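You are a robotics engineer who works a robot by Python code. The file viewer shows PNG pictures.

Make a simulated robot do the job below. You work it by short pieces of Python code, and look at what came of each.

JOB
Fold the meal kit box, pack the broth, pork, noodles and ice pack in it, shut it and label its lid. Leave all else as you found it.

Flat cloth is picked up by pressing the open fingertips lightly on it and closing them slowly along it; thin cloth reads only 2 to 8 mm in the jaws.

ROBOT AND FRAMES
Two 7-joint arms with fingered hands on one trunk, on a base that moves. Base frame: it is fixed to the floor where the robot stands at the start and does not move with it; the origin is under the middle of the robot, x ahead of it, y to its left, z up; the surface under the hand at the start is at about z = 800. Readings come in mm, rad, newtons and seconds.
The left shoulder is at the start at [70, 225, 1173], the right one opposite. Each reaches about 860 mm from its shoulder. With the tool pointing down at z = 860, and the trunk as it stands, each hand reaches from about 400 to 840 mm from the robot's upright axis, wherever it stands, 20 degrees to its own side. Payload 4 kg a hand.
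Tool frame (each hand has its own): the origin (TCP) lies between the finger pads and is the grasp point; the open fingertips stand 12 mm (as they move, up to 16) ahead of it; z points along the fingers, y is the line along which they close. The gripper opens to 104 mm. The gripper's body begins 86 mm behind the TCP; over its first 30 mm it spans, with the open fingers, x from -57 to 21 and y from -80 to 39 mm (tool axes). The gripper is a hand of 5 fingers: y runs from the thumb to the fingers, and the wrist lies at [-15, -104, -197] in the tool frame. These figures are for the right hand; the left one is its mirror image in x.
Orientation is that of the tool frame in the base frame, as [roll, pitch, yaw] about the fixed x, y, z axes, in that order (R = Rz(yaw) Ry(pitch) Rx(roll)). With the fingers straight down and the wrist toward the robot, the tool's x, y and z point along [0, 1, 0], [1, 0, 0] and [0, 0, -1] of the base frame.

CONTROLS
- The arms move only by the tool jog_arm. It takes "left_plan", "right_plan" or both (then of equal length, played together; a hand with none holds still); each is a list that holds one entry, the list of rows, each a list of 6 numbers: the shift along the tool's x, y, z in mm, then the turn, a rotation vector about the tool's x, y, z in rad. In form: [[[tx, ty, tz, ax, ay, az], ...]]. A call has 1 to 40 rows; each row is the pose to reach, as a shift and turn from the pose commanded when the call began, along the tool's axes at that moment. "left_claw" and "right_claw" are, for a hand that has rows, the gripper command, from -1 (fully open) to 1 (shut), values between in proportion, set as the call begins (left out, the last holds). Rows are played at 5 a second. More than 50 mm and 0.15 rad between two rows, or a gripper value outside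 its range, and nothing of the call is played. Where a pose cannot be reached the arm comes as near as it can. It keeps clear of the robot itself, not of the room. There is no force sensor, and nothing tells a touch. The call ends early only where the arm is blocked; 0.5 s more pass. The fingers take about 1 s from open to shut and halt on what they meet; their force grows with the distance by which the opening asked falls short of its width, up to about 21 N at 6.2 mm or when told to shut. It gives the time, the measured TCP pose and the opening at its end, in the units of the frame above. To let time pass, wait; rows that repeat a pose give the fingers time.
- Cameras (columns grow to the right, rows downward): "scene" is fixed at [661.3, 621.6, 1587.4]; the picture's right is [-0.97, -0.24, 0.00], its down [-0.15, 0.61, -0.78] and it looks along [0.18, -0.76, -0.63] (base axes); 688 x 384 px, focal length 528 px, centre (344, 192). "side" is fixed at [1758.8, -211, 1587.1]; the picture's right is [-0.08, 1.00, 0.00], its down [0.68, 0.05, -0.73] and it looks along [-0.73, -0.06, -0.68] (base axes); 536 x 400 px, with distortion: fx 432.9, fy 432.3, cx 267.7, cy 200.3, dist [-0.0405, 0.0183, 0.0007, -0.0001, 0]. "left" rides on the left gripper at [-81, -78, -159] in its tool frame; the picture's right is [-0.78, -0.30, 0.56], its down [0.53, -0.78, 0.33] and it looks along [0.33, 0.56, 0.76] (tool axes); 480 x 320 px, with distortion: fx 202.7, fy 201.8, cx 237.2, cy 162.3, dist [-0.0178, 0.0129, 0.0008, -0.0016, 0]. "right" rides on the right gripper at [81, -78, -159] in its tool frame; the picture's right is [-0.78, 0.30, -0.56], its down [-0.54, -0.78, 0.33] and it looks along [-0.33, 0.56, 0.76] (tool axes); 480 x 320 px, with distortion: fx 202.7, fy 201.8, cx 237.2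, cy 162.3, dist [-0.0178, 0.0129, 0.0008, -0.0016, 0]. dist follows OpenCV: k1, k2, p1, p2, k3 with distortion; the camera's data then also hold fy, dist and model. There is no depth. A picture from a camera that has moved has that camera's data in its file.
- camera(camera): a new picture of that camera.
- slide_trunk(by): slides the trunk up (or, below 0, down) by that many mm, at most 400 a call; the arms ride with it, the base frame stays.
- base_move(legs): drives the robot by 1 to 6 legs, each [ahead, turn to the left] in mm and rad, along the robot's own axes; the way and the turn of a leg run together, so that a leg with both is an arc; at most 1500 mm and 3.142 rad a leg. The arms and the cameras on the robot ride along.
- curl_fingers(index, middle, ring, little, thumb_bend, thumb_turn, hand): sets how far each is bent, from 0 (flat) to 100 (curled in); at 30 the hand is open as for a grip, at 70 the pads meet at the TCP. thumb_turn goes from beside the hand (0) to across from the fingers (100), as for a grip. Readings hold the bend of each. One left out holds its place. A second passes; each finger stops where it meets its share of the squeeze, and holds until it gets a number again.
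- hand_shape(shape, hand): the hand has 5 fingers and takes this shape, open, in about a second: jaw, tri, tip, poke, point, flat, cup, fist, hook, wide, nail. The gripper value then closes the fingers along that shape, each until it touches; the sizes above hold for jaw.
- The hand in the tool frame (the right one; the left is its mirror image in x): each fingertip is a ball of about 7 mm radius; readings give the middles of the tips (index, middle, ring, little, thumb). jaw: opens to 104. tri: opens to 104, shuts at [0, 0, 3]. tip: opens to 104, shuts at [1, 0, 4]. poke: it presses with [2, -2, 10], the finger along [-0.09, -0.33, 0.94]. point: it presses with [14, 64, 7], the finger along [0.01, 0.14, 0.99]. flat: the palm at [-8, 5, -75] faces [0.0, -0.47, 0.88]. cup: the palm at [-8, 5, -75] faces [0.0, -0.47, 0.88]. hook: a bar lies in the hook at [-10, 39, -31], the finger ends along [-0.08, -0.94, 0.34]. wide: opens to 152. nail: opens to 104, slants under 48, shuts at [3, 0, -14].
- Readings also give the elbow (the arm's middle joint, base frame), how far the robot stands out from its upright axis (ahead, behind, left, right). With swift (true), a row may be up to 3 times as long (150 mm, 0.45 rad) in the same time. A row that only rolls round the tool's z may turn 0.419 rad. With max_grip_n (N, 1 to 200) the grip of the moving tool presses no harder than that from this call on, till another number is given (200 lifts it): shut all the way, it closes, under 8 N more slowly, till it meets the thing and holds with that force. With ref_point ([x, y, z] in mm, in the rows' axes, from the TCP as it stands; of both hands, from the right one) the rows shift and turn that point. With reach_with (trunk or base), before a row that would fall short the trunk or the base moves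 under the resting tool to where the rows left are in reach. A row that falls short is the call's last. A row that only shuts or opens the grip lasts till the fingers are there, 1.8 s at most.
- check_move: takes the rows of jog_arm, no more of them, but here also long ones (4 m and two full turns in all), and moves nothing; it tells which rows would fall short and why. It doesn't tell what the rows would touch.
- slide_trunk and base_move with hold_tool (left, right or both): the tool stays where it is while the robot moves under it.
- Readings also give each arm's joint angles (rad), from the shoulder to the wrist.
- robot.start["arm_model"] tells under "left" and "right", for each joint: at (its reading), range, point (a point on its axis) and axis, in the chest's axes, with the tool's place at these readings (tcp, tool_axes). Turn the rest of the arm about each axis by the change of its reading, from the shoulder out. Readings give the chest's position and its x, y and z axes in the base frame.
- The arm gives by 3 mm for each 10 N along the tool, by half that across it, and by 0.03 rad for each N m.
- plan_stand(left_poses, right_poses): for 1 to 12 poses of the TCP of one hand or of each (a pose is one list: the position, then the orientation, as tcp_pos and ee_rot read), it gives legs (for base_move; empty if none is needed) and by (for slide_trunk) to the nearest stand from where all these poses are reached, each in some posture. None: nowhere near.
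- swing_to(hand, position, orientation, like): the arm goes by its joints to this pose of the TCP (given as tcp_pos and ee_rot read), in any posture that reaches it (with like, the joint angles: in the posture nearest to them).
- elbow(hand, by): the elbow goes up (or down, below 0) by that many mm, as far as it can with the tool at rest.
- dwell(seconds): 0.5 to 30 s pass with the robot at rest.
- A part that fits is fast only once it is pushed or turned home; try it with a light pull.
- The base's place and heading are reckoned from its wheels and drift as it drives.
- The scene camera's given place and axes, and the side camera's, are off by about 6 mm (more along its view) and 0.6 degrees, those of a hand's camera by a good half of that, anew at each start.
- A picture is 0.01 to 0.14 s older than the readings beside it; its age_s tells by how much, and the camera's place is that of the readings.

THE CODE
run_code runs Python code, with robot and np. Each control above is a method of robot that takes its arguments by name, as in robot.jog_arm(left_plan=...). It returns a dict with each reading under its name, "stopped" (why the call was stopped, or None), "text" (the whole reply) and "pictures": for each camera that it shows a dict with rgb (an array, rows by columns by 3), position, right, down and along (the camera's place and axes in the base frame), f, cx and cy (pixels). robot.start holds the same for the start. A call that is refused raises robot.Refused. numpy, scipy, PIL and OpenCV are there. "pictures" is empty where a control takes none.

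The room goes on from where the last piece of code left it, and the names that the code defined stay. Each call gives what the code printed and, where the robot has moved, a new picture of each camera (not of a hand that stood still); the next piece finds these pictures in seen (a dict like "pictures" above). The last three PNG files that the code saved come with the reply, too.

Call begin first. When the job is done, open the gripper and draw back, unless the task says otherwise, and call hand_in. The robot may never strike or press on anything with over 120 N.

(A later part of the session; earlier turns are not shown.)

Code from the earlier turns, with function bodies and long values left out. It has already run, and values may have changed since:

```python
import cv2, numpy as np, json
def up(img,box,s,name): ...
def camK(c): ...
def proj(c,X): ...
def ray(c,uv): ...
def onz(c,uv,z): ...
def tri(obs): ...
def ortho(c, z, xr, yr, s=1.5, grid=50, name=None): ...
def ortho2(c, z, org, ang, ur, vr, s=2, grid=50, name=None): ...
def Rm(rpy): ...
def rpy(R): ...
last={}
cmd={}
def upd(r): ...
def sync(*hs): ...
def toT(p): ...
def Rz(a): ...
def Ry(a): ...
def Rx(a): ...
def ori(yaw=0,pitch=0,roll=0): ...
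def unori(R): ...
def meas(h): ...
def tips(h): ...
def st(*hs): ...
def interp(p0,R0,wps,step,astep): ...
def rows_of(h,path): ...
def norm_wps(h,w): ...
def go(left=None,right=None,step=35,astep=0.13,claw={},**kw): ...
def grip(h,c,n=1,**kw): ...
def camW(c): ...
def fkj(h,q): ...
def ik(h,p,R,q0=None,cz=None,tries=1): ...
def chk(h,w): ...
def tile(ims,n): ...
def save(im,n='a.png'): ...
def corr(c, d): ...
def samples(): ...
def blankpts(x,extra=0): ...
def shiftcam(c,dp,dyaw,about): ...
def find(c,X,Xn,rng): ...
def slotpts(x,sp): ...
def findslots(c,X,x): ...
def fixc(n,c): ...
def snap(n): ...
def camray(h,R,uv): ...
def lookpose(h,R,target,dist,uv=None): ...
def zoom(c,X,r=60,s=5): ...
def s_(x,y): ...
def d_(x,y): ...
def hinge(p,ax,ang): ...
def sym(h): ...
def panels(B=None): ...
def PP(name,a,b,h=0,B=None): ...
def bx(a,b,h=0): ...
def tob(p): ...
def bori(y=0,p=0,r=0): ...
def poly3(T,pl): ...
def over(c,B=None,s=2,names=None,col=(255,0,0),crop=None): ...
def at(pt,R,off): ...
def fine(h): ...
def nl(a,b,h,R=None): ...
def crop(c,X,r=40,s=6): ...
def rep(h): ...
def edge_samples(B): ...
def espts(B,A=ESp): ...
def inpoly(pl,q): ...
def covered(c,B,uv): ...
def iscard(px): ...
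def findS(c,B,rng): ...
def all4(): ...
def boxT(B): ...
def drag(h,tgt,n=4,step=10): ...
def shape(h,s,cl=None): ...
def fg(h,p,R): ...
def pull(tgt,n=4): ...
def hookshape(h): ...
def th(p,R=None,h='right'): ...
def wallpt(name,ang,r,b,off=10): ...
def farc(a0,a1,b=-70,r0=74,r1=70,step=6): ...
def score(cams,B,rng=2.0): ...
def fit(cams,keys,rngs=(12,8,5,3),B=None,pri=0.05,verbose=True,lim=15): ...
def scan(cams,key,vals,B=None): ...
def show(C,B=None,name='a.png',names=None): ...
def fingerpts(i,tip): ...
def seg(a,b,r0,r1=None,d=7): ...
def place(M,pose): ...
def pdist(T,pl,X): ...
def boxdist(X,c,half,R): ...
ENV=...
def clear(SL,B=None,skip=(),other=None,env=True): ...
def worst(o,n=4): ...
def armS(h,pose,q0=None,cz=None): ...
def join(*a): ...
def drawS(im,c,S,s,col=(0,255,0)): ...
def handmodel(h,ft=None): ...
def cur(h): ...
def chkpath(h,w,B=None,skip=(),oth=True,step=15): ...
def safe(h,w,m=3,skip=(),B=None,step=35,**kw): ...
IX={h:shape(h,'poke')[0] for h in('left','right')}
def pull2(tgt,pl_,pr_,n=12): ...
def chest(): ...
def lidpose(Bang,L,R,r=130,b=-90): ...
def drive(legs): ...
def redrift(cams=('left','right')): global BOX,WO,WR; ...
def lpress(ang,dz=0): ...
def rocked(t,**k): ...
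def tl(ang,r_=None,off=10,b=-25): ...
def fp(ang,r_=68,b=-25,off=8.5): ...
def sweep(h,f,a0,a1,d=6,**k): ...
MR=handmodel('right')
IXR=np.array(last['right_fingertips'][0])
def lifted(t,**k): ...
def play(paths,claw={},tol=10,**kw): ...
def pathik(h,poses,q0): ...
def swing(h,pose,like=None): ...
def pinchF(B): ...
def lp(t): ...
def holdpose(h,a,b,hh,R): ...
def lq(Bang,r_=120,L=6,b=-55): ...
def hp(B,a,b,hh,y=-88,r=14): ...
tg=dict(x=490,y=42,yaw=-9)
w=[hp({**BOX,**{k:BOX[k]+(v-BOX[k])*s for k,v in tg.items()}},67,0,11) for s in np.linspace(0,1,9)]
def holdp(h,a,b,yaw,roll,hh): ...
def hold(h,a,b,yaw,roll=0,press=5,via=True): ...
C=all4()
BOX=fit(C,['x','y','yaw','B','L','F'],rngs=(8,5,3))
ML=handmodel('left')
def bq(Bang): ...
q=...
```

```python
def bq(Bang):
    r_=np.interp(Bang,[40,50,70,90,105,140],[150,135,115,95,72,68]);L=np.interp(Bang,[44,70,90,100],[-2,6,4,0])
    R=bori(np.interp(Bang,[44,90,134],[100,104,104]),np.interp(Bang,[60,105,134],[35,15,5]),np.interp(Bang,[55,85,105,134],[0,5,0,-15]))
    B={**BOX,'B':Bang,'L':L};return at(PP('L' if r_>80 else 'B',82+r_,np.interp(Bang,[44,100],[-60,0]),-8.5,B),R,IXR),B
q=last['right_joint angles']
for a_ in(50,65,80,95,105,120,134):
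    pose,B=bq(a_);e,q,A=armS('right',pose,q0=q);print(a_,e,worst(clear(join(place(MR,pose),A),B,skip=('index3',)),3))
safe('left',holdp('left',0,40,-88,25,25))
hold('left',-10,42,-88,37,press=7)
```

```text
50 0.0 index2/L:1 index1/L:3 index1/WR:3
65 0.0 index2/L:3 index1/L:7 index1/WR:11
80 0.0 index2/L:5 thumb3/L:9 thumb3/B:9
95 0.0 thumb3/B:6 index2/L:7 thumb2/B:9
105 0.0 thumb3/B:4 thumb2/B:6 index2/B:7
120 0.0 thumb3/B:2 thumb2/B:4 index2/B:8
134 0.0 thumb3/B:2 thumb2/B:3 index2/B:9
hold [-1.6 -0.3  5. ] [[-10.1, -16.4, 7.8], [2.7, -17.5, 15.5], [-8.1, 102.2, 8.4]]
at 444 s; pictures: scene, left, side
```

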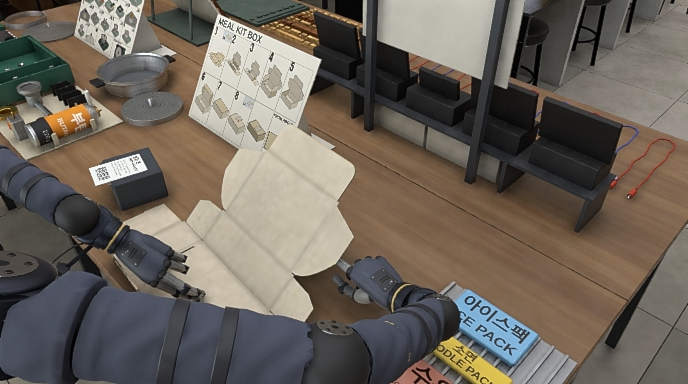

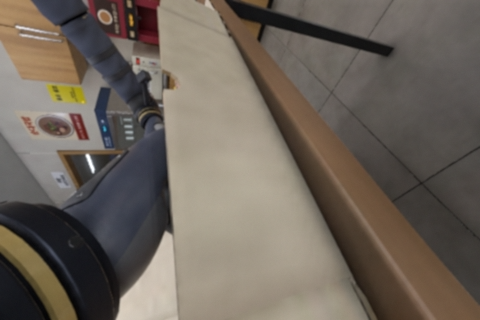

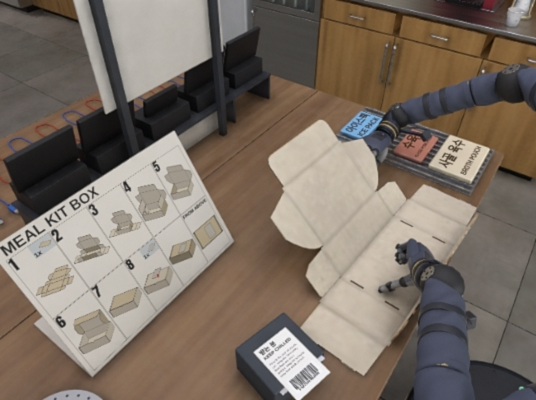

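```python
def bq(Bang):
    r_=np.interp(Bang,[40,50,70,90,105,140],[150,135,115,95,72,70]);L=np.interp(Bang,[44,70,90,100],[-2,6,4,0])
    R=bori(np.interp(Bang,[44,90,120],[100,104,111]),np.interp(Bang,[60,105,134],[35,15,5]),np.interp(Bang,[55,85,105,134],[0,5,0,-10]))
    B={**BOX,'B':Bang,'L':L};return at(PP('L' if r_>80 else 'B',82+r_,np.interp(Bang,[44,100],[-60,0]),-8.5,B),R,IXR),B
w=[bq(36)[0],bq(44)[0]];print(chk('right',w+[bq(a)[0] for a in range(50,135,10)])[:60],worst(chkpath('right',w[:1])))
safe('right',w[0],m=1)
for a0,a1 in((36,80),(80,105)):
    sweep('right',lambda a:bq(a)[0],a0,a1,d=4)
    C=all4();B0=dict(BOX);BOX=fit(C,['x','y','yaw','B','L'],B={**BOX,'B':a1-2,'L':4},rngs=(14,8,5,3));print(rep('left'),rep('right'))
    if abs(BOX['x']-B0['x'])>10: break
```

```text
every row is in reach
right fingertips at the last pose, as  index1/WR:2 index2/WR:5 index3/WR:6 palm/WR:8
fit [138, 271, 152, 195] med 0.59 x=479.4(0.1) y=42.7(0.3) yaw=-2.4(0.0) B=79.3(0.2) L=0.8(0.3)
[-0.7 -3.6  6.2] [ 4.  -0.4  2. ]
fit [96, 225, 148, 132] med 0.55 x=479.5(0.1) y=42.5(0.5) yaw=-2.2(0.0) B=100.9(0.4) L=1.8(0.5)
[-1.1 -3.2  6.1] [ 5.1 -0.8  1.7]
at 457 s; pictures: scene, right, left, side
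```

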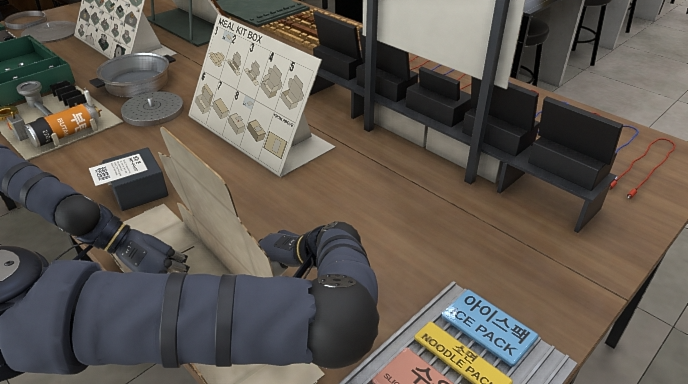

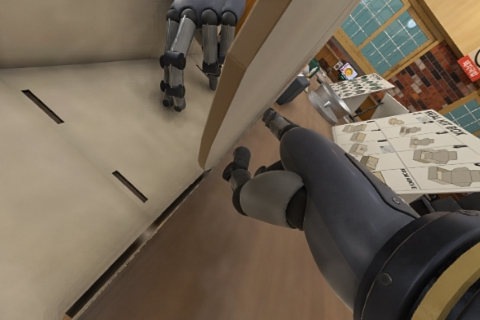

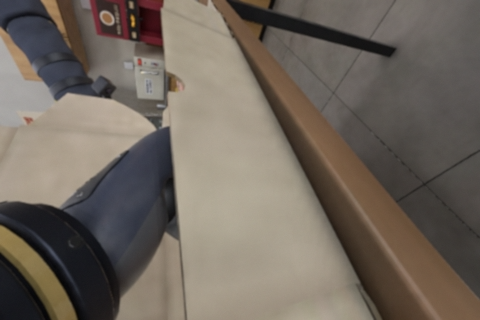

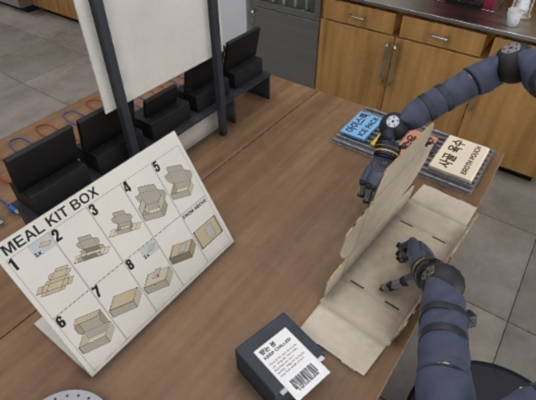

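```python
sweep('right',lambda a:bq(a)[0],105,135,d=4)
C=all4();B1=fit(C,['x','y','yaw','B','L'],B={**BOX,'B':130,'L':0},rngs=(14,8,5,3));print(rep('left'),rep('right'))
sweep('right',lambda a:bq(a)[0],135,105,d=6)
go(right=[cmd['right'][0]+[15,0,0],cmd['right'][0]+[45,0,5]],step=10)
C=all4();BOX.update(L=0);BOX=scan(C,'B',np.arange(70,104,2));BOX=fit(C,['x','y','yaw','B','L','F'],rngs=(8,5,3))
```

```text
fit [127, 245, 147, 120] med 0.58 x=480.1(0.1) y=43.0(0.4) yaw=-2.6(0.1) B=126.2(0.4) L=3.9(0.7)
[ 0.2 -3.8  7. ] [5.  0.6 2.5]
fit [187, 232, 154, 160] med 0.53 x=479.5(0.1) y=42.9(0.4) yaw=-2.3(0.0) B=99.9(0.3) L=-1.6(0.5) F=81.2(0.4)
at 471 s; pictures: scene, right, side
```

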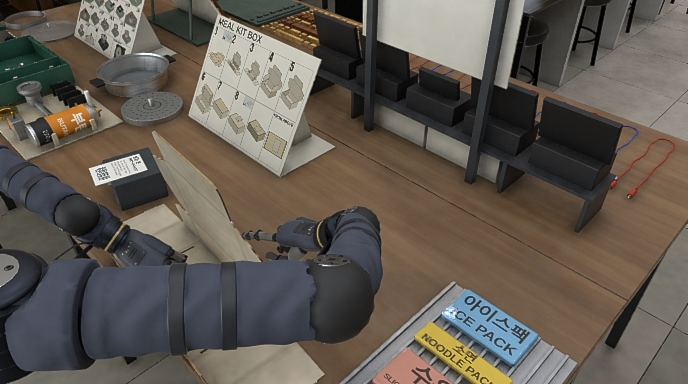

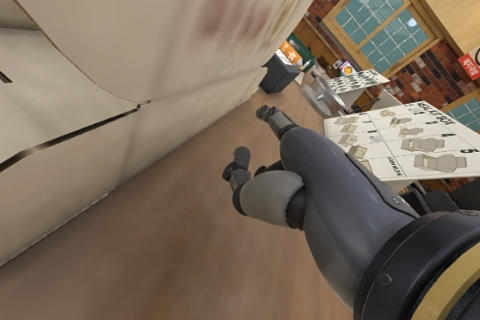

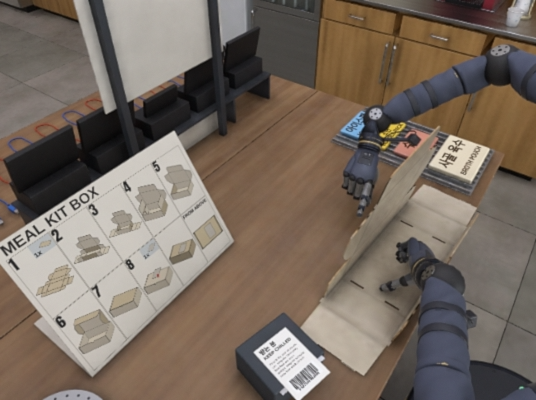

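```python
def rb(Bang,L=-4,r_=140): 
    B={**BOX,'B':Bang,'L':L};return at(PP('L',82+r_,-85,8.5,B),bori(55,20,0),IXR),B
p,R=cmd['right']
w=[(p+[10,-130,40],bori(100,15,0)),at(bx(110,-270,160),bori(85,20,0),IXR),at(bx(20,-230,160),bori(60,20,0),IXR),rb(112,0)[0]]
print(worst(chkpath('right',w)),chk('right',w+[rb(78)[0]])[:200]);print(worst(clear(place(MR,rb(78)[0]),rb(78)[1],other=cur('left'))))
```

```text
index3/WR:29 little1/WR:30 index3/L:31 palm/WR:34 every row is in reach
right fingertips at the last pose, as now bent (base frame): [[1000.0, -2.0, 941.0], [941.0, 92.0, 937.0], [925.0, 91.0, 941.0], [914.0, 87.0, 945.0], [984.0, 59.0, 921.0]]
index3/L:0 little1/WR:4 little2/WR:4 ring1/WR:9
at 473 s; pictures: scene, side
```

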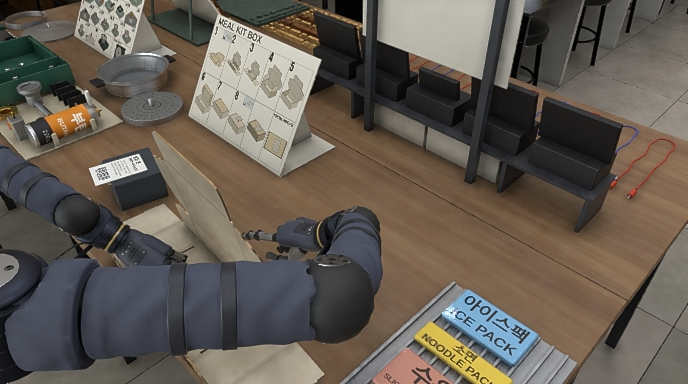

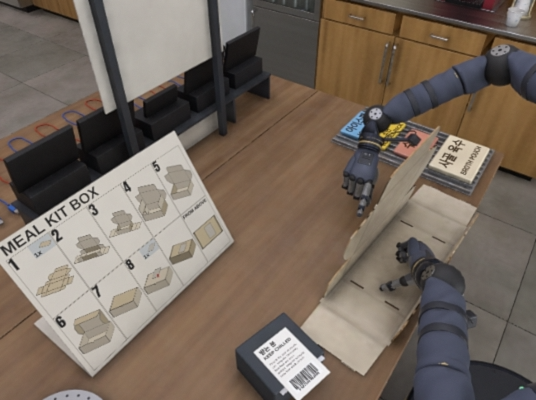

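```python
def rb(Bang,L=-2,r_=125): 
    B={**BOX,'B':Bang,'L':L};return at(PP('L',82+r_,-85,8.5,B),bori(45,20,0),IXR),B
w[-1]=rb(112,0)[0]
safe('right',w);fine('right')
def backoff(a):
    global BOX
    sweep('right',lambda x:rb(x)[0],108,a,d=4)
    C=all4();fit(C,['B','L'],B={**BOX,'B':a,'L':-3},rngs=(8,5,3))
    sweep('right',lambda x:rb(x)[0],a,108,d=6)
    C=all4();BOX=scan(C,'B',np.arange(76,104,2));BOX=fit(C,['x','y','yaw','B','L'],rngs=(5,3))
backoff(80)
```

```text
Traceback (most recent call last):
  File "code80", line 5, in <module>
    safe('right',w);fine('right')
    ~~~~^^^^^^^^^^^
  File "code36", line 15, in safe
    go(**{h:w},step=step,**kw)
    ~~^^^^^^^^^^^^^^^^^^^^^^^^
  File "code9", line 51, in go
    return play(paths,claw,**kw)
  File "code57", line 8, in play
    sync(*paths);raise RuntimeError(f'{h} fell short {e:.0f} mm {a:.1f} deg: '+last['text'][:200])
                 ^^^^^^^^^^^^^^^^^^^^^^^^^^^^^^^^^^^^^^^^^^^^^^^^^^^^^^^^^^^^^^^^^^^^^^^^^^^^^^^^^
RuntimeError: right fell short 30 mm 2.9 deg: t: 479.1
left_tcp_pos: [1167.0, 26.4, 814.8]
left_ee_rot: [3.074, -0.652, -2.089]
left_grip_width: 91.4
left_shape: tri
left_bend: [34.0, 30.0, 95.0, 96.0, 38.0, 98.0]
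left_fingertips: [[-7.5, 52.7, 3
at 479 s; pictures: scene, right, side
```

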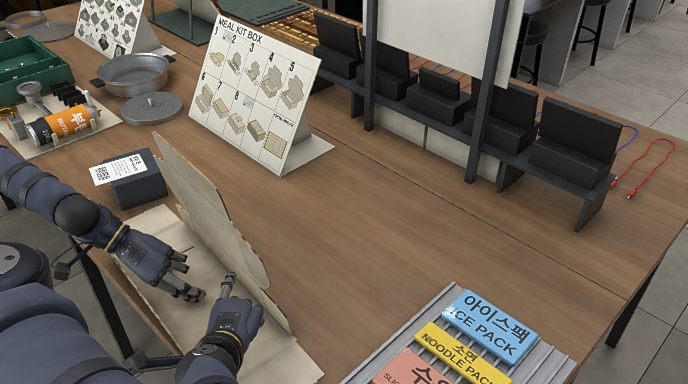

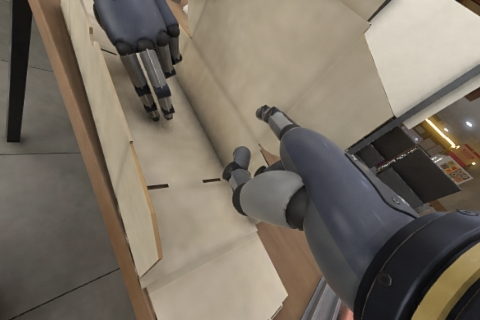

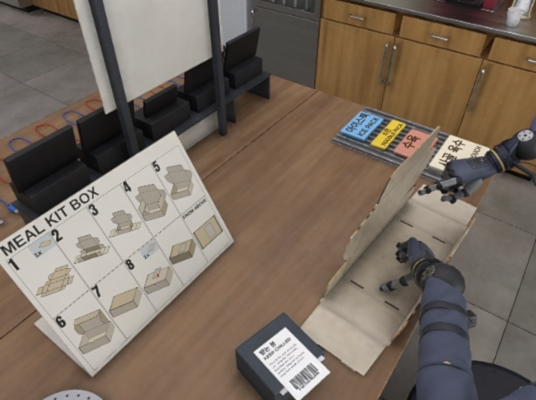

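```python
st('right')
def rb(Bang,L=-2,r_=125): 
    B={**BOX,'B':Bang,'L':L};return at(PP('L',82+r_,-95,8.5,B),bori(56,28,0),IXR),B
w=[rb(a)[0] for a in(108,95,78)];print(chk('right',w)[:60],worst(clear(place(MR,w[-1]),rb(78)[1],other=cur('left'))));pathik('right',w,last['right_joint angles'])
safe('right',w[0]);backoff(80)
```

```text
right p [ 455.3 -136.5  867.6] ori [45.5 20.   0.1] err [0. 0. 0.] [0. 0. 0.] w 50.1 q [ 1.32  1.82 -2.24  2.49 -0.58 -0.35  1.62]
every row is in reach
right fingertips at the last pose, as  index3/L:0 index3/WR:10 index2/L:12 index2/WR:12
   0.0 [ 1.34  1.69 -2.3   2.31 -1.43 -0.34  2.4 ] [ 287. -494. 1180.] [ 380. -278.  977.]
   0.0 [ 1.38  1.67 -2.25  2.27 -1.44 -0.27  2.48] [ 292. -492. 1179.] [ 408. -279.  985.]
   0.0 [ 1.42  1.61 -2.21  2.17 -1.54 -0.23  2.66] [ 312. -486. 1176.] [ 445. -281.  984.]
Traceback (most recent call last):
  File "code81", line 6, in <module>
    safe('right',w[0]);backoff(80)
                       ^^^^^^^
NameError: name 'backoff' is not defined
at 484 s; pictures: scene, right, side
```

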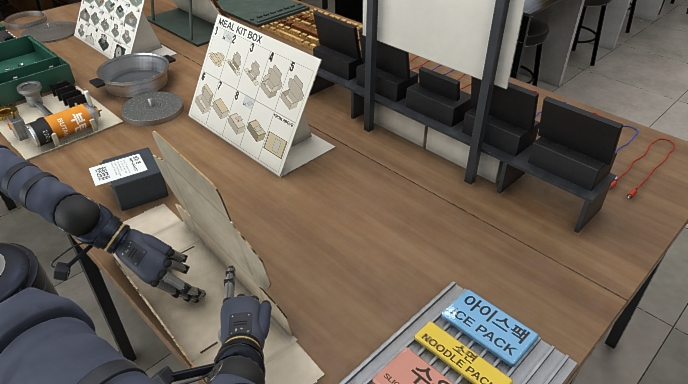

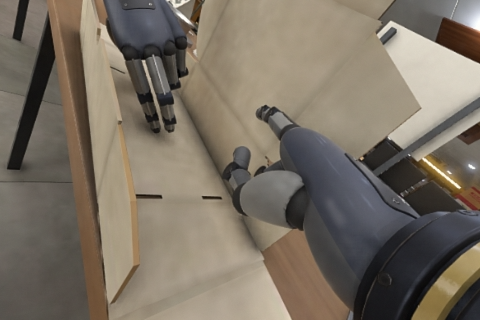

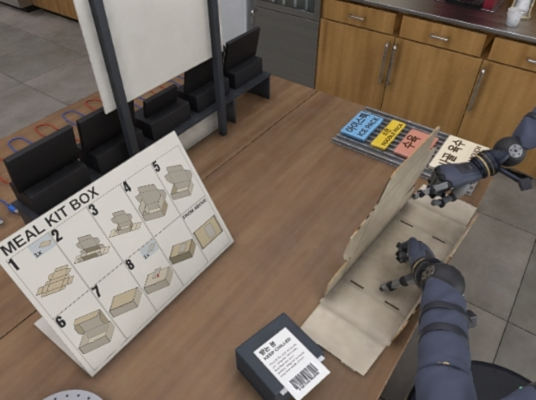

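```python
def backoff(a):
    global BOX
    sweep('right',lambda x:rb(x)[0],108,a,d=4)
    C=all4();fit(C,['B','L'],B={**BOX,'B':a,'L':-3},rngs=(8,5,3))
    sweep('right',lambda x:rb(x)[0],a,106,d=6)
    C=all4();BOX=scan(C,'B',np.arange(76,104,2));BOX=fit(C,['x','y','yaw','B','L'],rngs=(5,3))
backoff(80);st('right')
```

```text
fit [296, 275, 163, 77] med 0.65 B=80.4(0.3) L=-0.5(0.5)
fit [313, 261, 169, 188] med 0.63 x=479.5(0.1) y=43.1(0.3) yaw=-2.4(0.0) B=85.1(0.3) L=-1.3(0.4)
right p [ 481.  -120.2  853.9] ori [53.4 28.1 -0.1] err [-0.7  0.2  0.2] [ 0.  -0.1 -0.3] w 49.9 q [ 1.45  1.7  -2.4   2.31 -1.43 -0.32  2.4 ]
at 495 s; pictures: scene, side
```

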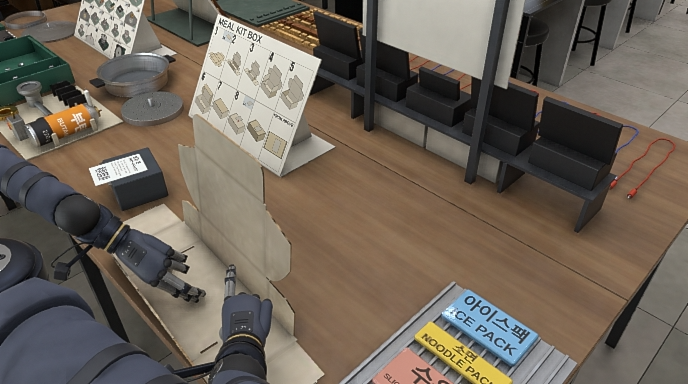

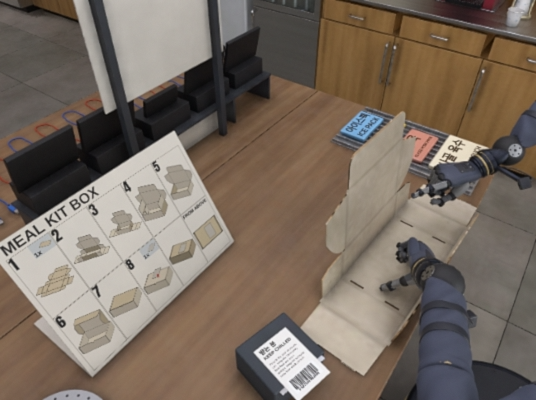

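```python
w=[(cmd['right'][0]+[0,-60,60],bori(52,15,0)),((500,-260,1060),ori(35,0,0))];print(chk('right',w)[:80]);safe('right',w);st('right')
go(left=cmd['left'][0]+[3,0,20],floor=795,step=8)
w=[(cmd['left'][0]+[5,0,35],bori(-88,0,20)),(bx(-25,70,130),bori(-70,0,5)),((400,250,1050),ori(-10,0,0))];print(chk('left',w)[:80]);safe('left',w,m=1);st('left')
drive([[0,np.radians(-29)],[-135,0],[0,np.radians(8)]])
redrift();st()
```

```text
every row is in reach
right fingertips at the last pose, as now bent (base frame
right p [ 498.9 -260.5 1059.5] ori [34.8 -0.   0.1] err [-1.1 -0.5 -0.5] [ 0.   0.1 -0.2] w 49.9 q [ 0.42  2.56 -0.84  2.37 -0.34  0.34  2.3 ]
every row is in reach
left fingertips at the last pose, as now bent (base frame)
left p [ 396.4  249.9 1048.9] ori [-9.8  0.4 -0.4] err [-3.6 -0.1 -1.1] [-0.5 -0.3  0.2] w 98.2 q [ 1.9   0.96 -1.65  2.47  1.26 -1.2   1.12]
drive None [ -69.2   38.9 1186.2] -0.8
fit [346, 303] med 0.44 x=479.2(0.1) y=43.8(0.3) yaw=-2.5(0.0)
fit [302, 178] med 0.55 x=480.3(0.2) y=42.6(0.3) yaw=-1.7(0.1)
drift [-1.1  1.1  0. ] -0.86
left p [ 324.3  146.5 1048.7] ori [-30.9   0.3  -0.4] err [0. 0. 0.] [0. 0. 0.] w 98.2 q [ 1.9   0.96 -1.65  2.47  1.26 -1.2   1.11]
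right p [ 239.3 -366.5 1057.3] ori [13.9  0.1  0.1] err [0. 0. 0.] [0. 0. 0.] w 49.9 q [ 0.42  2.56 -0.84  2.37 -0.33  0.35  2.3 ]
at 509 s; pictures: scene, right, left, side
```

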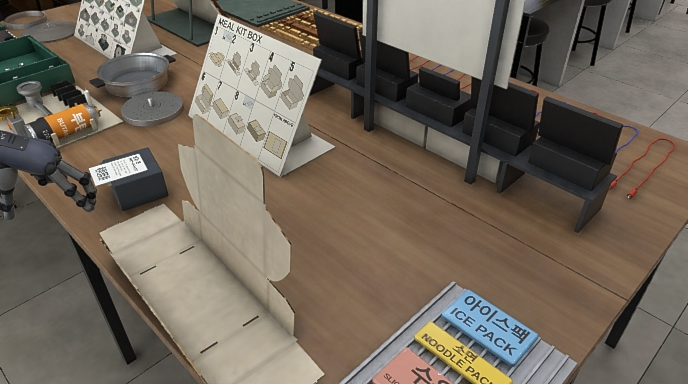

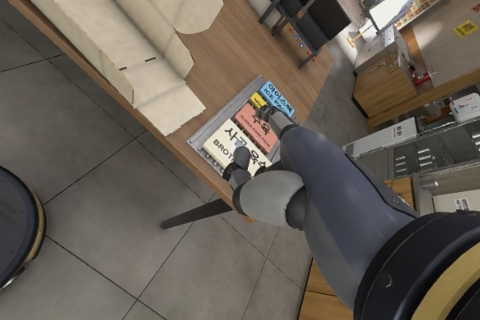

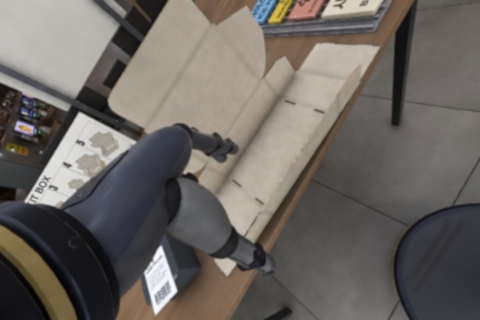

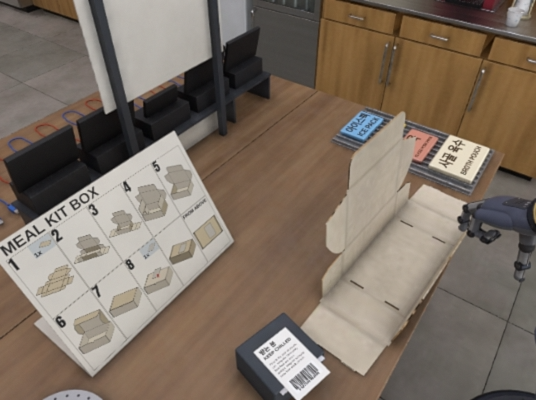

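```python
QN=[0.6,0.6,-0.5,2.1,0.5,-1.7,0.6]
t=(np.array([360,-290,1030.]),ori(10,5,0));e,q,_=ik('right',*t,q0=QN);print(e,q);swing('right',t,q)
t=(np.array([360,280,1030.]),ori(-10,5,0));e,q,_=ik('left',*t,q0=QN);print(e,q);swing('left',t,q)
shape('right','tri',-1);IX['left']=shape('left','poke')[0]
C=all4();BOX=fit(C,['x','y','yaw','B','L','F','FL','FR','BL','BR'],rngs=(5,3))
ML=handmodel('left');MR=handmodel('right')
hp_=holdp('right',22,-25,88,-10,0);print(ik('right',*hp_),worst(clear(place(MR,hp_),skip=('base','table'))))
def fp(ang,r_=68,b=25,off=8.5):
    pitch=np.interp(ang,[45,90,135],[62,42,25]);return fg('left',wallpt('F',ang,r_,b,off),bori(-20,pitch))
for ang in(70,90,128):
    print(ang,ik('left',*fp(ang))[0],worst(clear(place(ML,fp(ang)),{**BOX,'F':ang},other=place(MR,hp_)),3),'|',worst(clear(place(MR,hp_),{**BOX,'F':ang},skip=('base','table')),2))
```

```text
0.0 [ 0.32  0.77  0.26  2.32  0.98 -1.82  0.25]
swing None
right p [ 360.  -290.2 1030.3] ori [10.   5.2 -0.1] err [0. 0. 0.] [0. 0. 0.] w 49.9 q [ 0.14  1.21  0.18  2.33  1.16 -1.4   0.48]
1.3 [ 0.51  0.84 -0.13  2.48  0.9  -1.83  0.66]
swing None
left p [ 359.6  280.6 1030.5] ori [-10.    5.1  -0.1] err [0. 0. 0.] [0. 0. 0.] w 98.2 q [ 0.57  1.04 -0.27  2.49  0.97 -1.66  0.79]
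fit [328, 276, 201, 159] med 0.42 x=478.8(0.1) y=45.0(0.2) yaw=-2.7(0.0) B=84.4(0.3) L=-0.6(0.5) F=80.4(0.4) FL=0.0(0.4) FR=-0.8(0.6) BL=0.2(0.5) BR=-0.6(0.5)
(np.float64(0.0), array([ 0.88,  0.37, -1.02,  1.37,  1.25, -1.07, -0.87]), array([[ 239., -288.,  994.],
       [ 475.,  -86., 1009.]])) little1/B:21 little2/B:22 little1/L:23 little3/B:24
70 0.0 index3/F:-0 index2/F:6 middle3/F:14 | little1/B:21 little2/B:22
90 0.0 index3/F:0 index2/F:10 middle3/F:18 | little1/B:21 little2/B:22
128 0.0 index3/F:-0 index2/F:16 middle3/F:26 | little1/B:21 little2/B:22
at 520 s; pictures: scene, right, left, side
```

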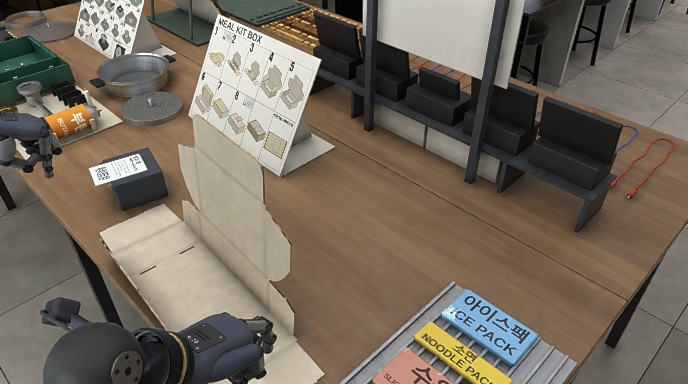

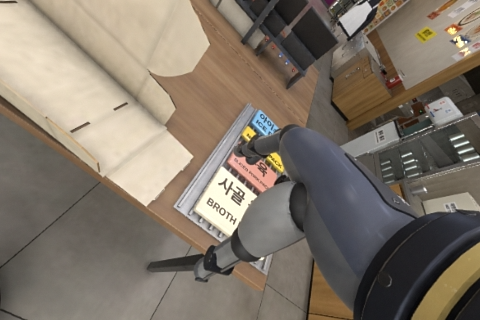

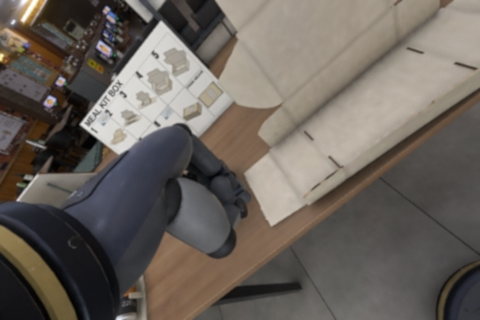

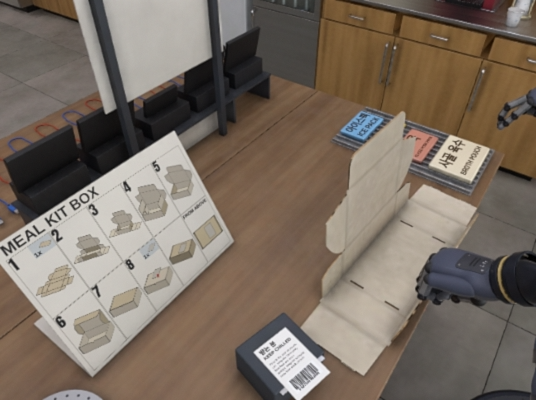

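```python
safe('right',[(bx(-60,-150,190),bori(60,0,-5)),holdp('right',15,-25,88,-10,110)]);hold('right',22,-15,88,-10,press=6)
safe('left',[(bx(-220,120,150),bori(-20,30)),fp(66)]);fine('left')
def frontover(a):
    global BOX
    sweep('left',fp,66,a,d=5);r1=rep('left')
    sweep('left',fp,a,66,d=8)
    C=all4();BOX=scan(C,'F',np.arange(72,104,2));BOX=fit(C,['x','y','yaw','F'],rngs=(5,3));print(r1)
frontover(128)
```

```text
hold [1.5 2.  4.9] [[21.5, 46.2, 6.9], [38.9, 46.1, 9.7], [25.1, -71.7, 8.8]]
Traceback (most recent call last):
  File "code85", line 3, in <module>
    safe('left',[(bx(-220,120,150),bori(-20,30)),fp(66)]);fine('left')
    ~~~~^^^^^^^^^^^^^^^^^^^^^^^^^^^^^^^^^^^^^^^^^^^^^^^^^
  File "code36", line 15, in safe
    go(**{h:w},step=step,**kw)
    ~~^^^^^^^^^^^^^^^^^^^^^^^^
  File "code9", line 51, in go
    return play(paths,claw,**kw)
  File "code57", line 8, in play
    sync(*paths);raise RuntimeError(f'{h} fell short {e:.0f} mm {a:.1f} deg: '+last['text'][:200])
                 ^^^^^^^^^^^^^^^^^^^^^^^^^^^^^^^^^^^^^^^^^^^^^^^^^^^^^^^^^^^^^^^^^^^^^^^^^^^^^^^^^
RuntimeError: left fell short 257 mm 48.3 deg: t: 526.5
left_tcp_pos: [1393.5, 28.7, 1027.4]
left_ee_rot: [3.041, -0.001, -0.72]
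left_grip_width: 0.0
left_shape: poke
left_bend: [71.0, 93.0, 95.0, 96.0, 100.0, 100.0]
left_fingertips: [[-3.3, 0.1,
at 526 s; pictures: scene, right, left, side
```

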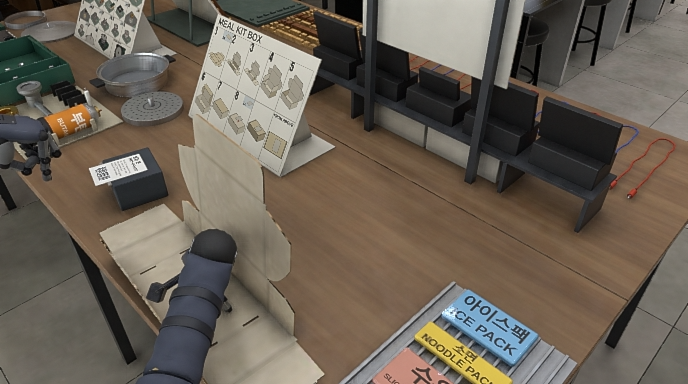

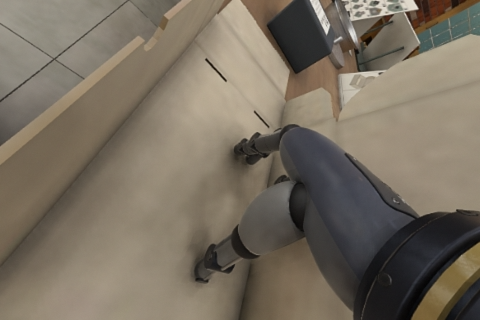

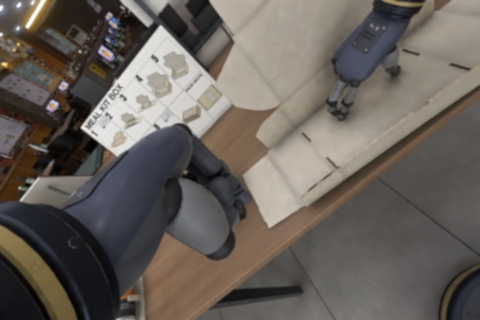

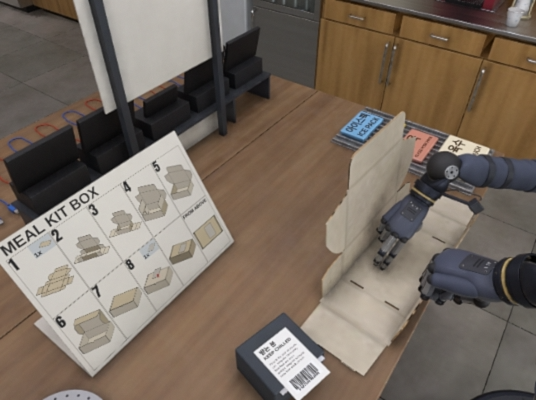

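```python
_safe=safe
def reach(h,w):
    t=chk(h,w)
    if not t.startswith('every row is in reach'): raise RuntimeError(t[:500])
def safe(h,w,**kw):
    reach(h,w);_safe(h,w,**kw)
def frontover(a):
    global BOX
    sweep('left',fp,66,a,d=5);r1=rep('left')
    sweep('left',fp,a,66,d=8)
    C=all4();BOX=scan(C,'F',np.arange(72,104,2));BOX=fit(C,['x','y','yaw','F'],rngs=(5,3));print(r1)
safe('left',[((380,240,950),ori(-12,15,0)),(bx(-135,100,110),bori(-20,35)),fp(66)]);fine('left')
frontover(128)
```

```text
Traceback (most recent call last):
  File "code86", line 13, in <module>
    safe('left',[((380,240,950),ori(-12,15,0)),(bx(-135,100,110),bori(-20,35)),fp(66)]);fine('left')
    ~~~~^^^^^^^^^^^^^^^^^^^^^^^^^^^^^^^^^^^^^^^^^^^^^^^^^^^^^^^^^^^^^^^^^^^^^^^^^^^^^^^
  File "code86", line 7, in safe
    reach(h,w);_safe(h,w,**kw)
    ~~~~~^^^^^
  File "code86", line 5, in reach
    if not t.startswith('every row is in reach'): raise RuntimeError(t[:500])
                                                  ^^^^^^^^^^^^^^^^^^^^^^^^^^^
RuntimeError: left hand would fall short: row 1, 2, 3 (row 1: joint 4 at its end (1 is at the shoulder); short by 77.0 mm and 0.157 rad; another posture of the arm reaches the last pose; with reach_with the robot looks for a place from which the rows are in reach)
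left fingertips at the last pose, as now bent (base frame): [[1217.0, 125.0, 861.0], [1258.0, 141.0, 888.0], [1275.0, 133.0, 890.0], [1287.0, 125.0, 893.0], [1245.0, 149.0, 885.0]]
at 526 s; pictures: scene, side
```

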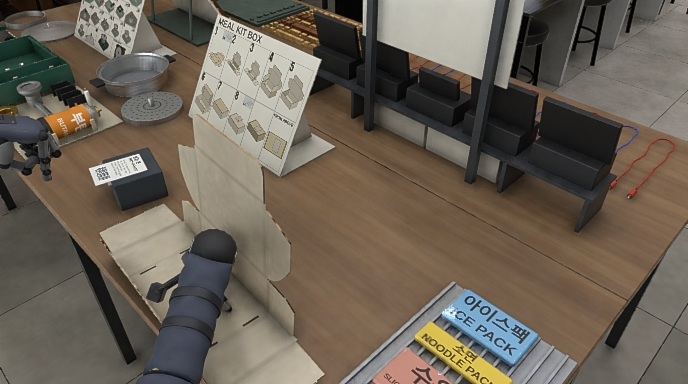

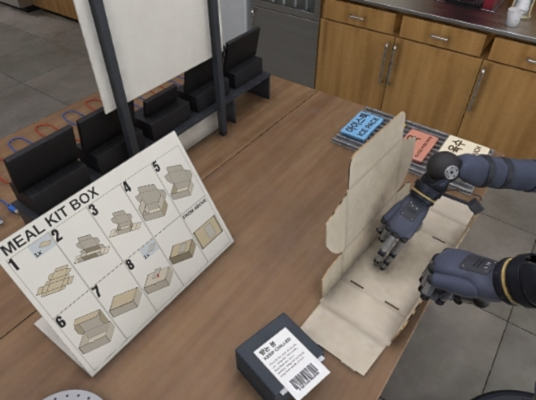

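```python
safe('left',[((410,250,1000),ori(-12,5,0)),((410,200,930),ori(-15,15,0)),(bx(-120,90,100),bori(-20,25)),(bx(-135,40,70),bori(-20,40)),fp(66)]);fine('left')
frontover(128)
```

```text
fit [278, 342, 220, 72] med 0.56 x=481.3(0.1) y=44.8(0.3) yaw=-2.9(0.0) F=86.6(0.8)
[-0.1  1.   2.4]
at 536 s; pictures: scene, left, side
```

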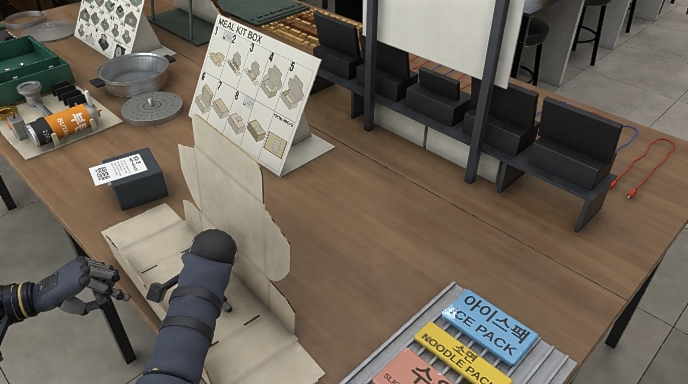

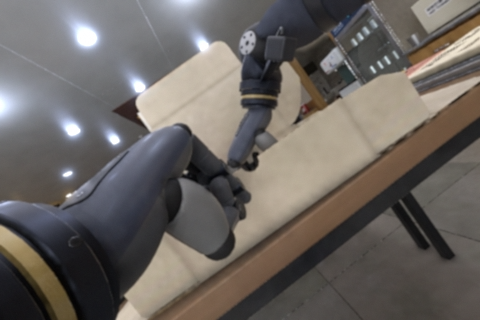

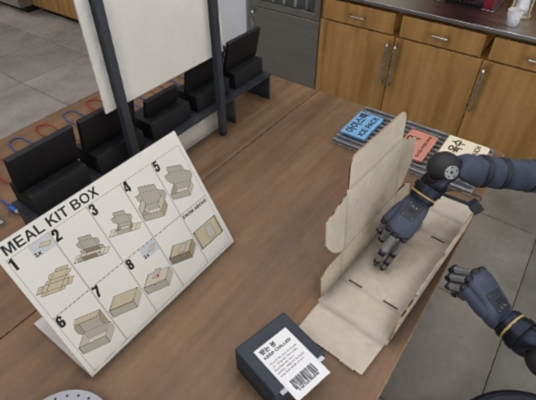

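```python
def fastclear(M,poses,B,skipl=(),skipp=(),other=None,pairs=None):
    S,lab=M;keep=~np.isin(lab,skipl)
    P_=np.array([p for p,R in poses]);R_=np.array([R for p,R in poses])
    X=(np.einsum('nij,kj->nki',R_,S[:,:3])+P_[:,None]);n,k,_=X.shape;Xf=X.reshape(-1,3);rad=np.tile(S[:,3],n)
    d=np.full(n*k,60.)
    for nme,(T,pl) in panels(B).items():
        if nme in skipp: continue
        q=(Xf-T[:3,3])@T[:3,:3];a=np.array(pl);lo=a.min(0);hi=a.max(0)
        near=np.hypot(np.linalg.norm(np.clip(lo-q[:,:2],0,None)+np.clip(q[:,:2]-hi,0,None),axis=1),q[:,2])-rad<25
        if pairs is None or nme in pairs: near&=np.tile(keep,n)
        if near.any(): d[near]=np.minimum(d[near],pdist(T,pl,Xf[near])-rad[near])
    for nme,(c,hf,R) in ENV.items():
        if nme not in skipp: d=np.minimum(d,boxdist(Xf,c,hf,R)-rad-(0 if nme=='table' else 10))
    if other is not None:
        O=other[0][::3]
        for o in O: d=np.minimum(d,np.linalg.norm(Xf-o[:3],axis=1)-o[3]-rad-10)
    return d.reshape(n,k).min(1)
def wristok(h,pose):
    cp,cR=chest();sh=cp+cR@[70,225 if h=='left' else -225,0];d=np.linalg.norm(pose[0]+pose[1]@[15 if h=='left' else -15,-104,-197]-sh);return 260<d<615
def planori(h,off,steps,grid,nom,skipl=('index3',),cap=10,other=None,M=None,pairs=None,lam=0.004):
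    M=M or handmodel(h);G=np.array(grid,float);Rs=[bori(*g) for g in G];cost=[]
    for pt,B in steps:
        poses=[at(pt,R,off) for R in Rs];c=fastclear(M,poses,B,skipl,other=other,pairs=pairs)
        cost.append(np.clip(cap-c,0,None)**2*0.3+np.array([0 if wristok(h,p) else 1e3 for p in poses])+0.0006*((G-nom)**2).sum(1))
    D=((G[:,None]-G[None])**2).sum(-1)*lam;acc=cost[0];bp=[]
    for c in cost[1:]:
        t=acc[:,None]+D;bp.append(t.argmin(0));acc=t.min(0)+c
    i=int(acc.argmin());idx=[i]
    for b in bp[::-1]: i=int(b[i]);idx.append(i)
    return G[idx[::-1]]
import itertools
def grid(*r): return list(itertools.product(*r))
def earpt(name,e,r_=62,hh=32,off=8.5,B=None):
    B={**(B or BOX),name:e};sa=-1 if name[0]=='F' else 1;sb=1 if name[1]=='L' else -1
    return PP(name,sa*(82+hh),sb*(124+r_),-off,B),B
def earplan(h,name,es=(-12,10,35,60,85,110,135),**k):
    m=1 if h=='right' else -1;off=np.array(last[h+'_fingertips'][0]);O=cur('left' if h=='right' else 'right')
    G=planori(h,off,[(earpt(name,e,**k)[0],earpt(name,max(e,BOX[name]))[1]) for e in es],grid(m*np.arange(-15,126,10),(-5,5,15,25,35,45),(-20,-10,0,10,20)),np.array([m*50,10,0]),other=O,pairs=[name])
    def f(e): return at(earpt(name,e,**k)[0],bori(*[np.interp(e,es,G[:,j]) for j in range(3)]),off)
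    M=handmodel(h);q=last[h+'_joint angles']
    for e,g in zip(es,G):
        er,q,A=armS(h,f(e),q0=q);print(e,g,er,worst(clear(join(place(M,f(e)),A),earpt(name,max(e,BOX[name]))[1],skip=(('index3',name),),other=O),3))
    return f
safe('left',[(cmd['left'][0]+[0,60,30],bori(-20,35)),(bx(-140,200,110),bori(-20,15))])
shape('left','point')
fFL=earplan('left','FL')
```

```text
-12 [-55.  15.  10.] 0.0 index2/FL:21 index3/table:26 index3/SL:30
10 [-55.  15.  10.] 0.0 index2/FL:10 index1/FL:21 index3/SL:24
35 [-55.  15.   0.] 0.0 index2/FL:11 index1/FL:23 index3/SL:25
60 [-55.  15.   0.] 0.0 index2/FL:13 index1/FL:26 index3/SL:26
85 [-55.  15.   0.] 0.0 index2/FL:12 index1/FL:24 index3/SL:27
110 [-55.  15. -10.] 0.0 index2/FL:11 thumb3/FL:21 index1/FL:23
135 [-55.  15. -20.] 0.0 index2/FL:11 thumb3/FL:12 thumb2/FL:13
at 542 s; pictures: scene, right, left, side
```

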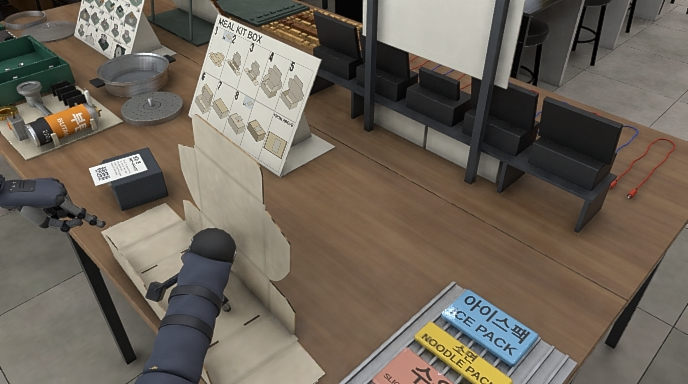

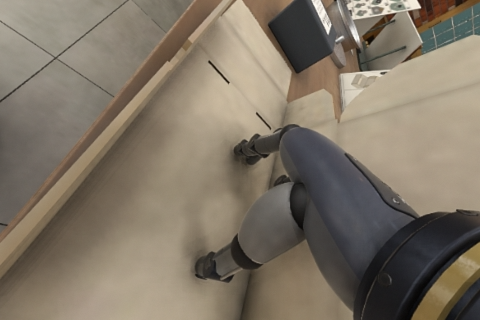

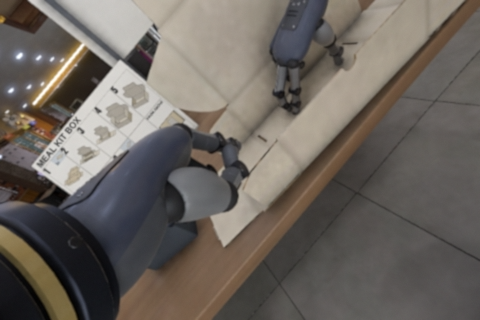

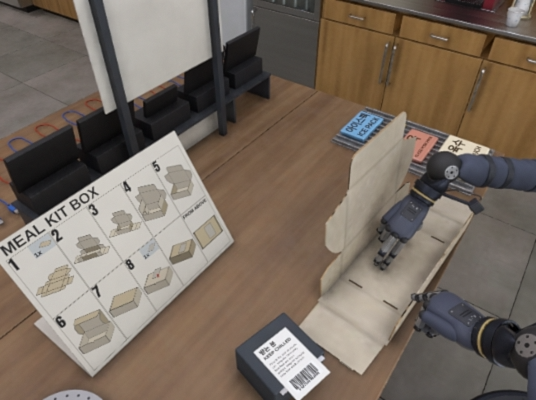

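```python
def doear(h,name,f,e1,e0=-12,back=65):
    sweep(h,f,e0,e1,d=8);r1=rep(h);o='left' if h=='right' else 'right'
    sweep(h,f,e1,back,d=10);print(r1,rep(o))
p,R=fFL(-14)
safe('left',[(p+[-15,0,75],R),(p,R)]);fine('left');reach('left',[fFL(e) for e in(0,40,80,128)])
doear('left','FL',fFL,128)
C=all4();BOX['FL']=88;BOX=fit(C,['x','y','yaw','F'],rngs=(5,3));show(C,names=['F','FL'])
```

```text
[ 1.5  2.4 -0.7] [1.6 3.5 5.3]
fit [263, 318, 191, 67] med 0.49 x=481.8(0.1) y=48.5(0.2) yaw=-3.1(0.0) F=84.6(0.2)
at 558 s; pictures: scene, left, side, a.png
```

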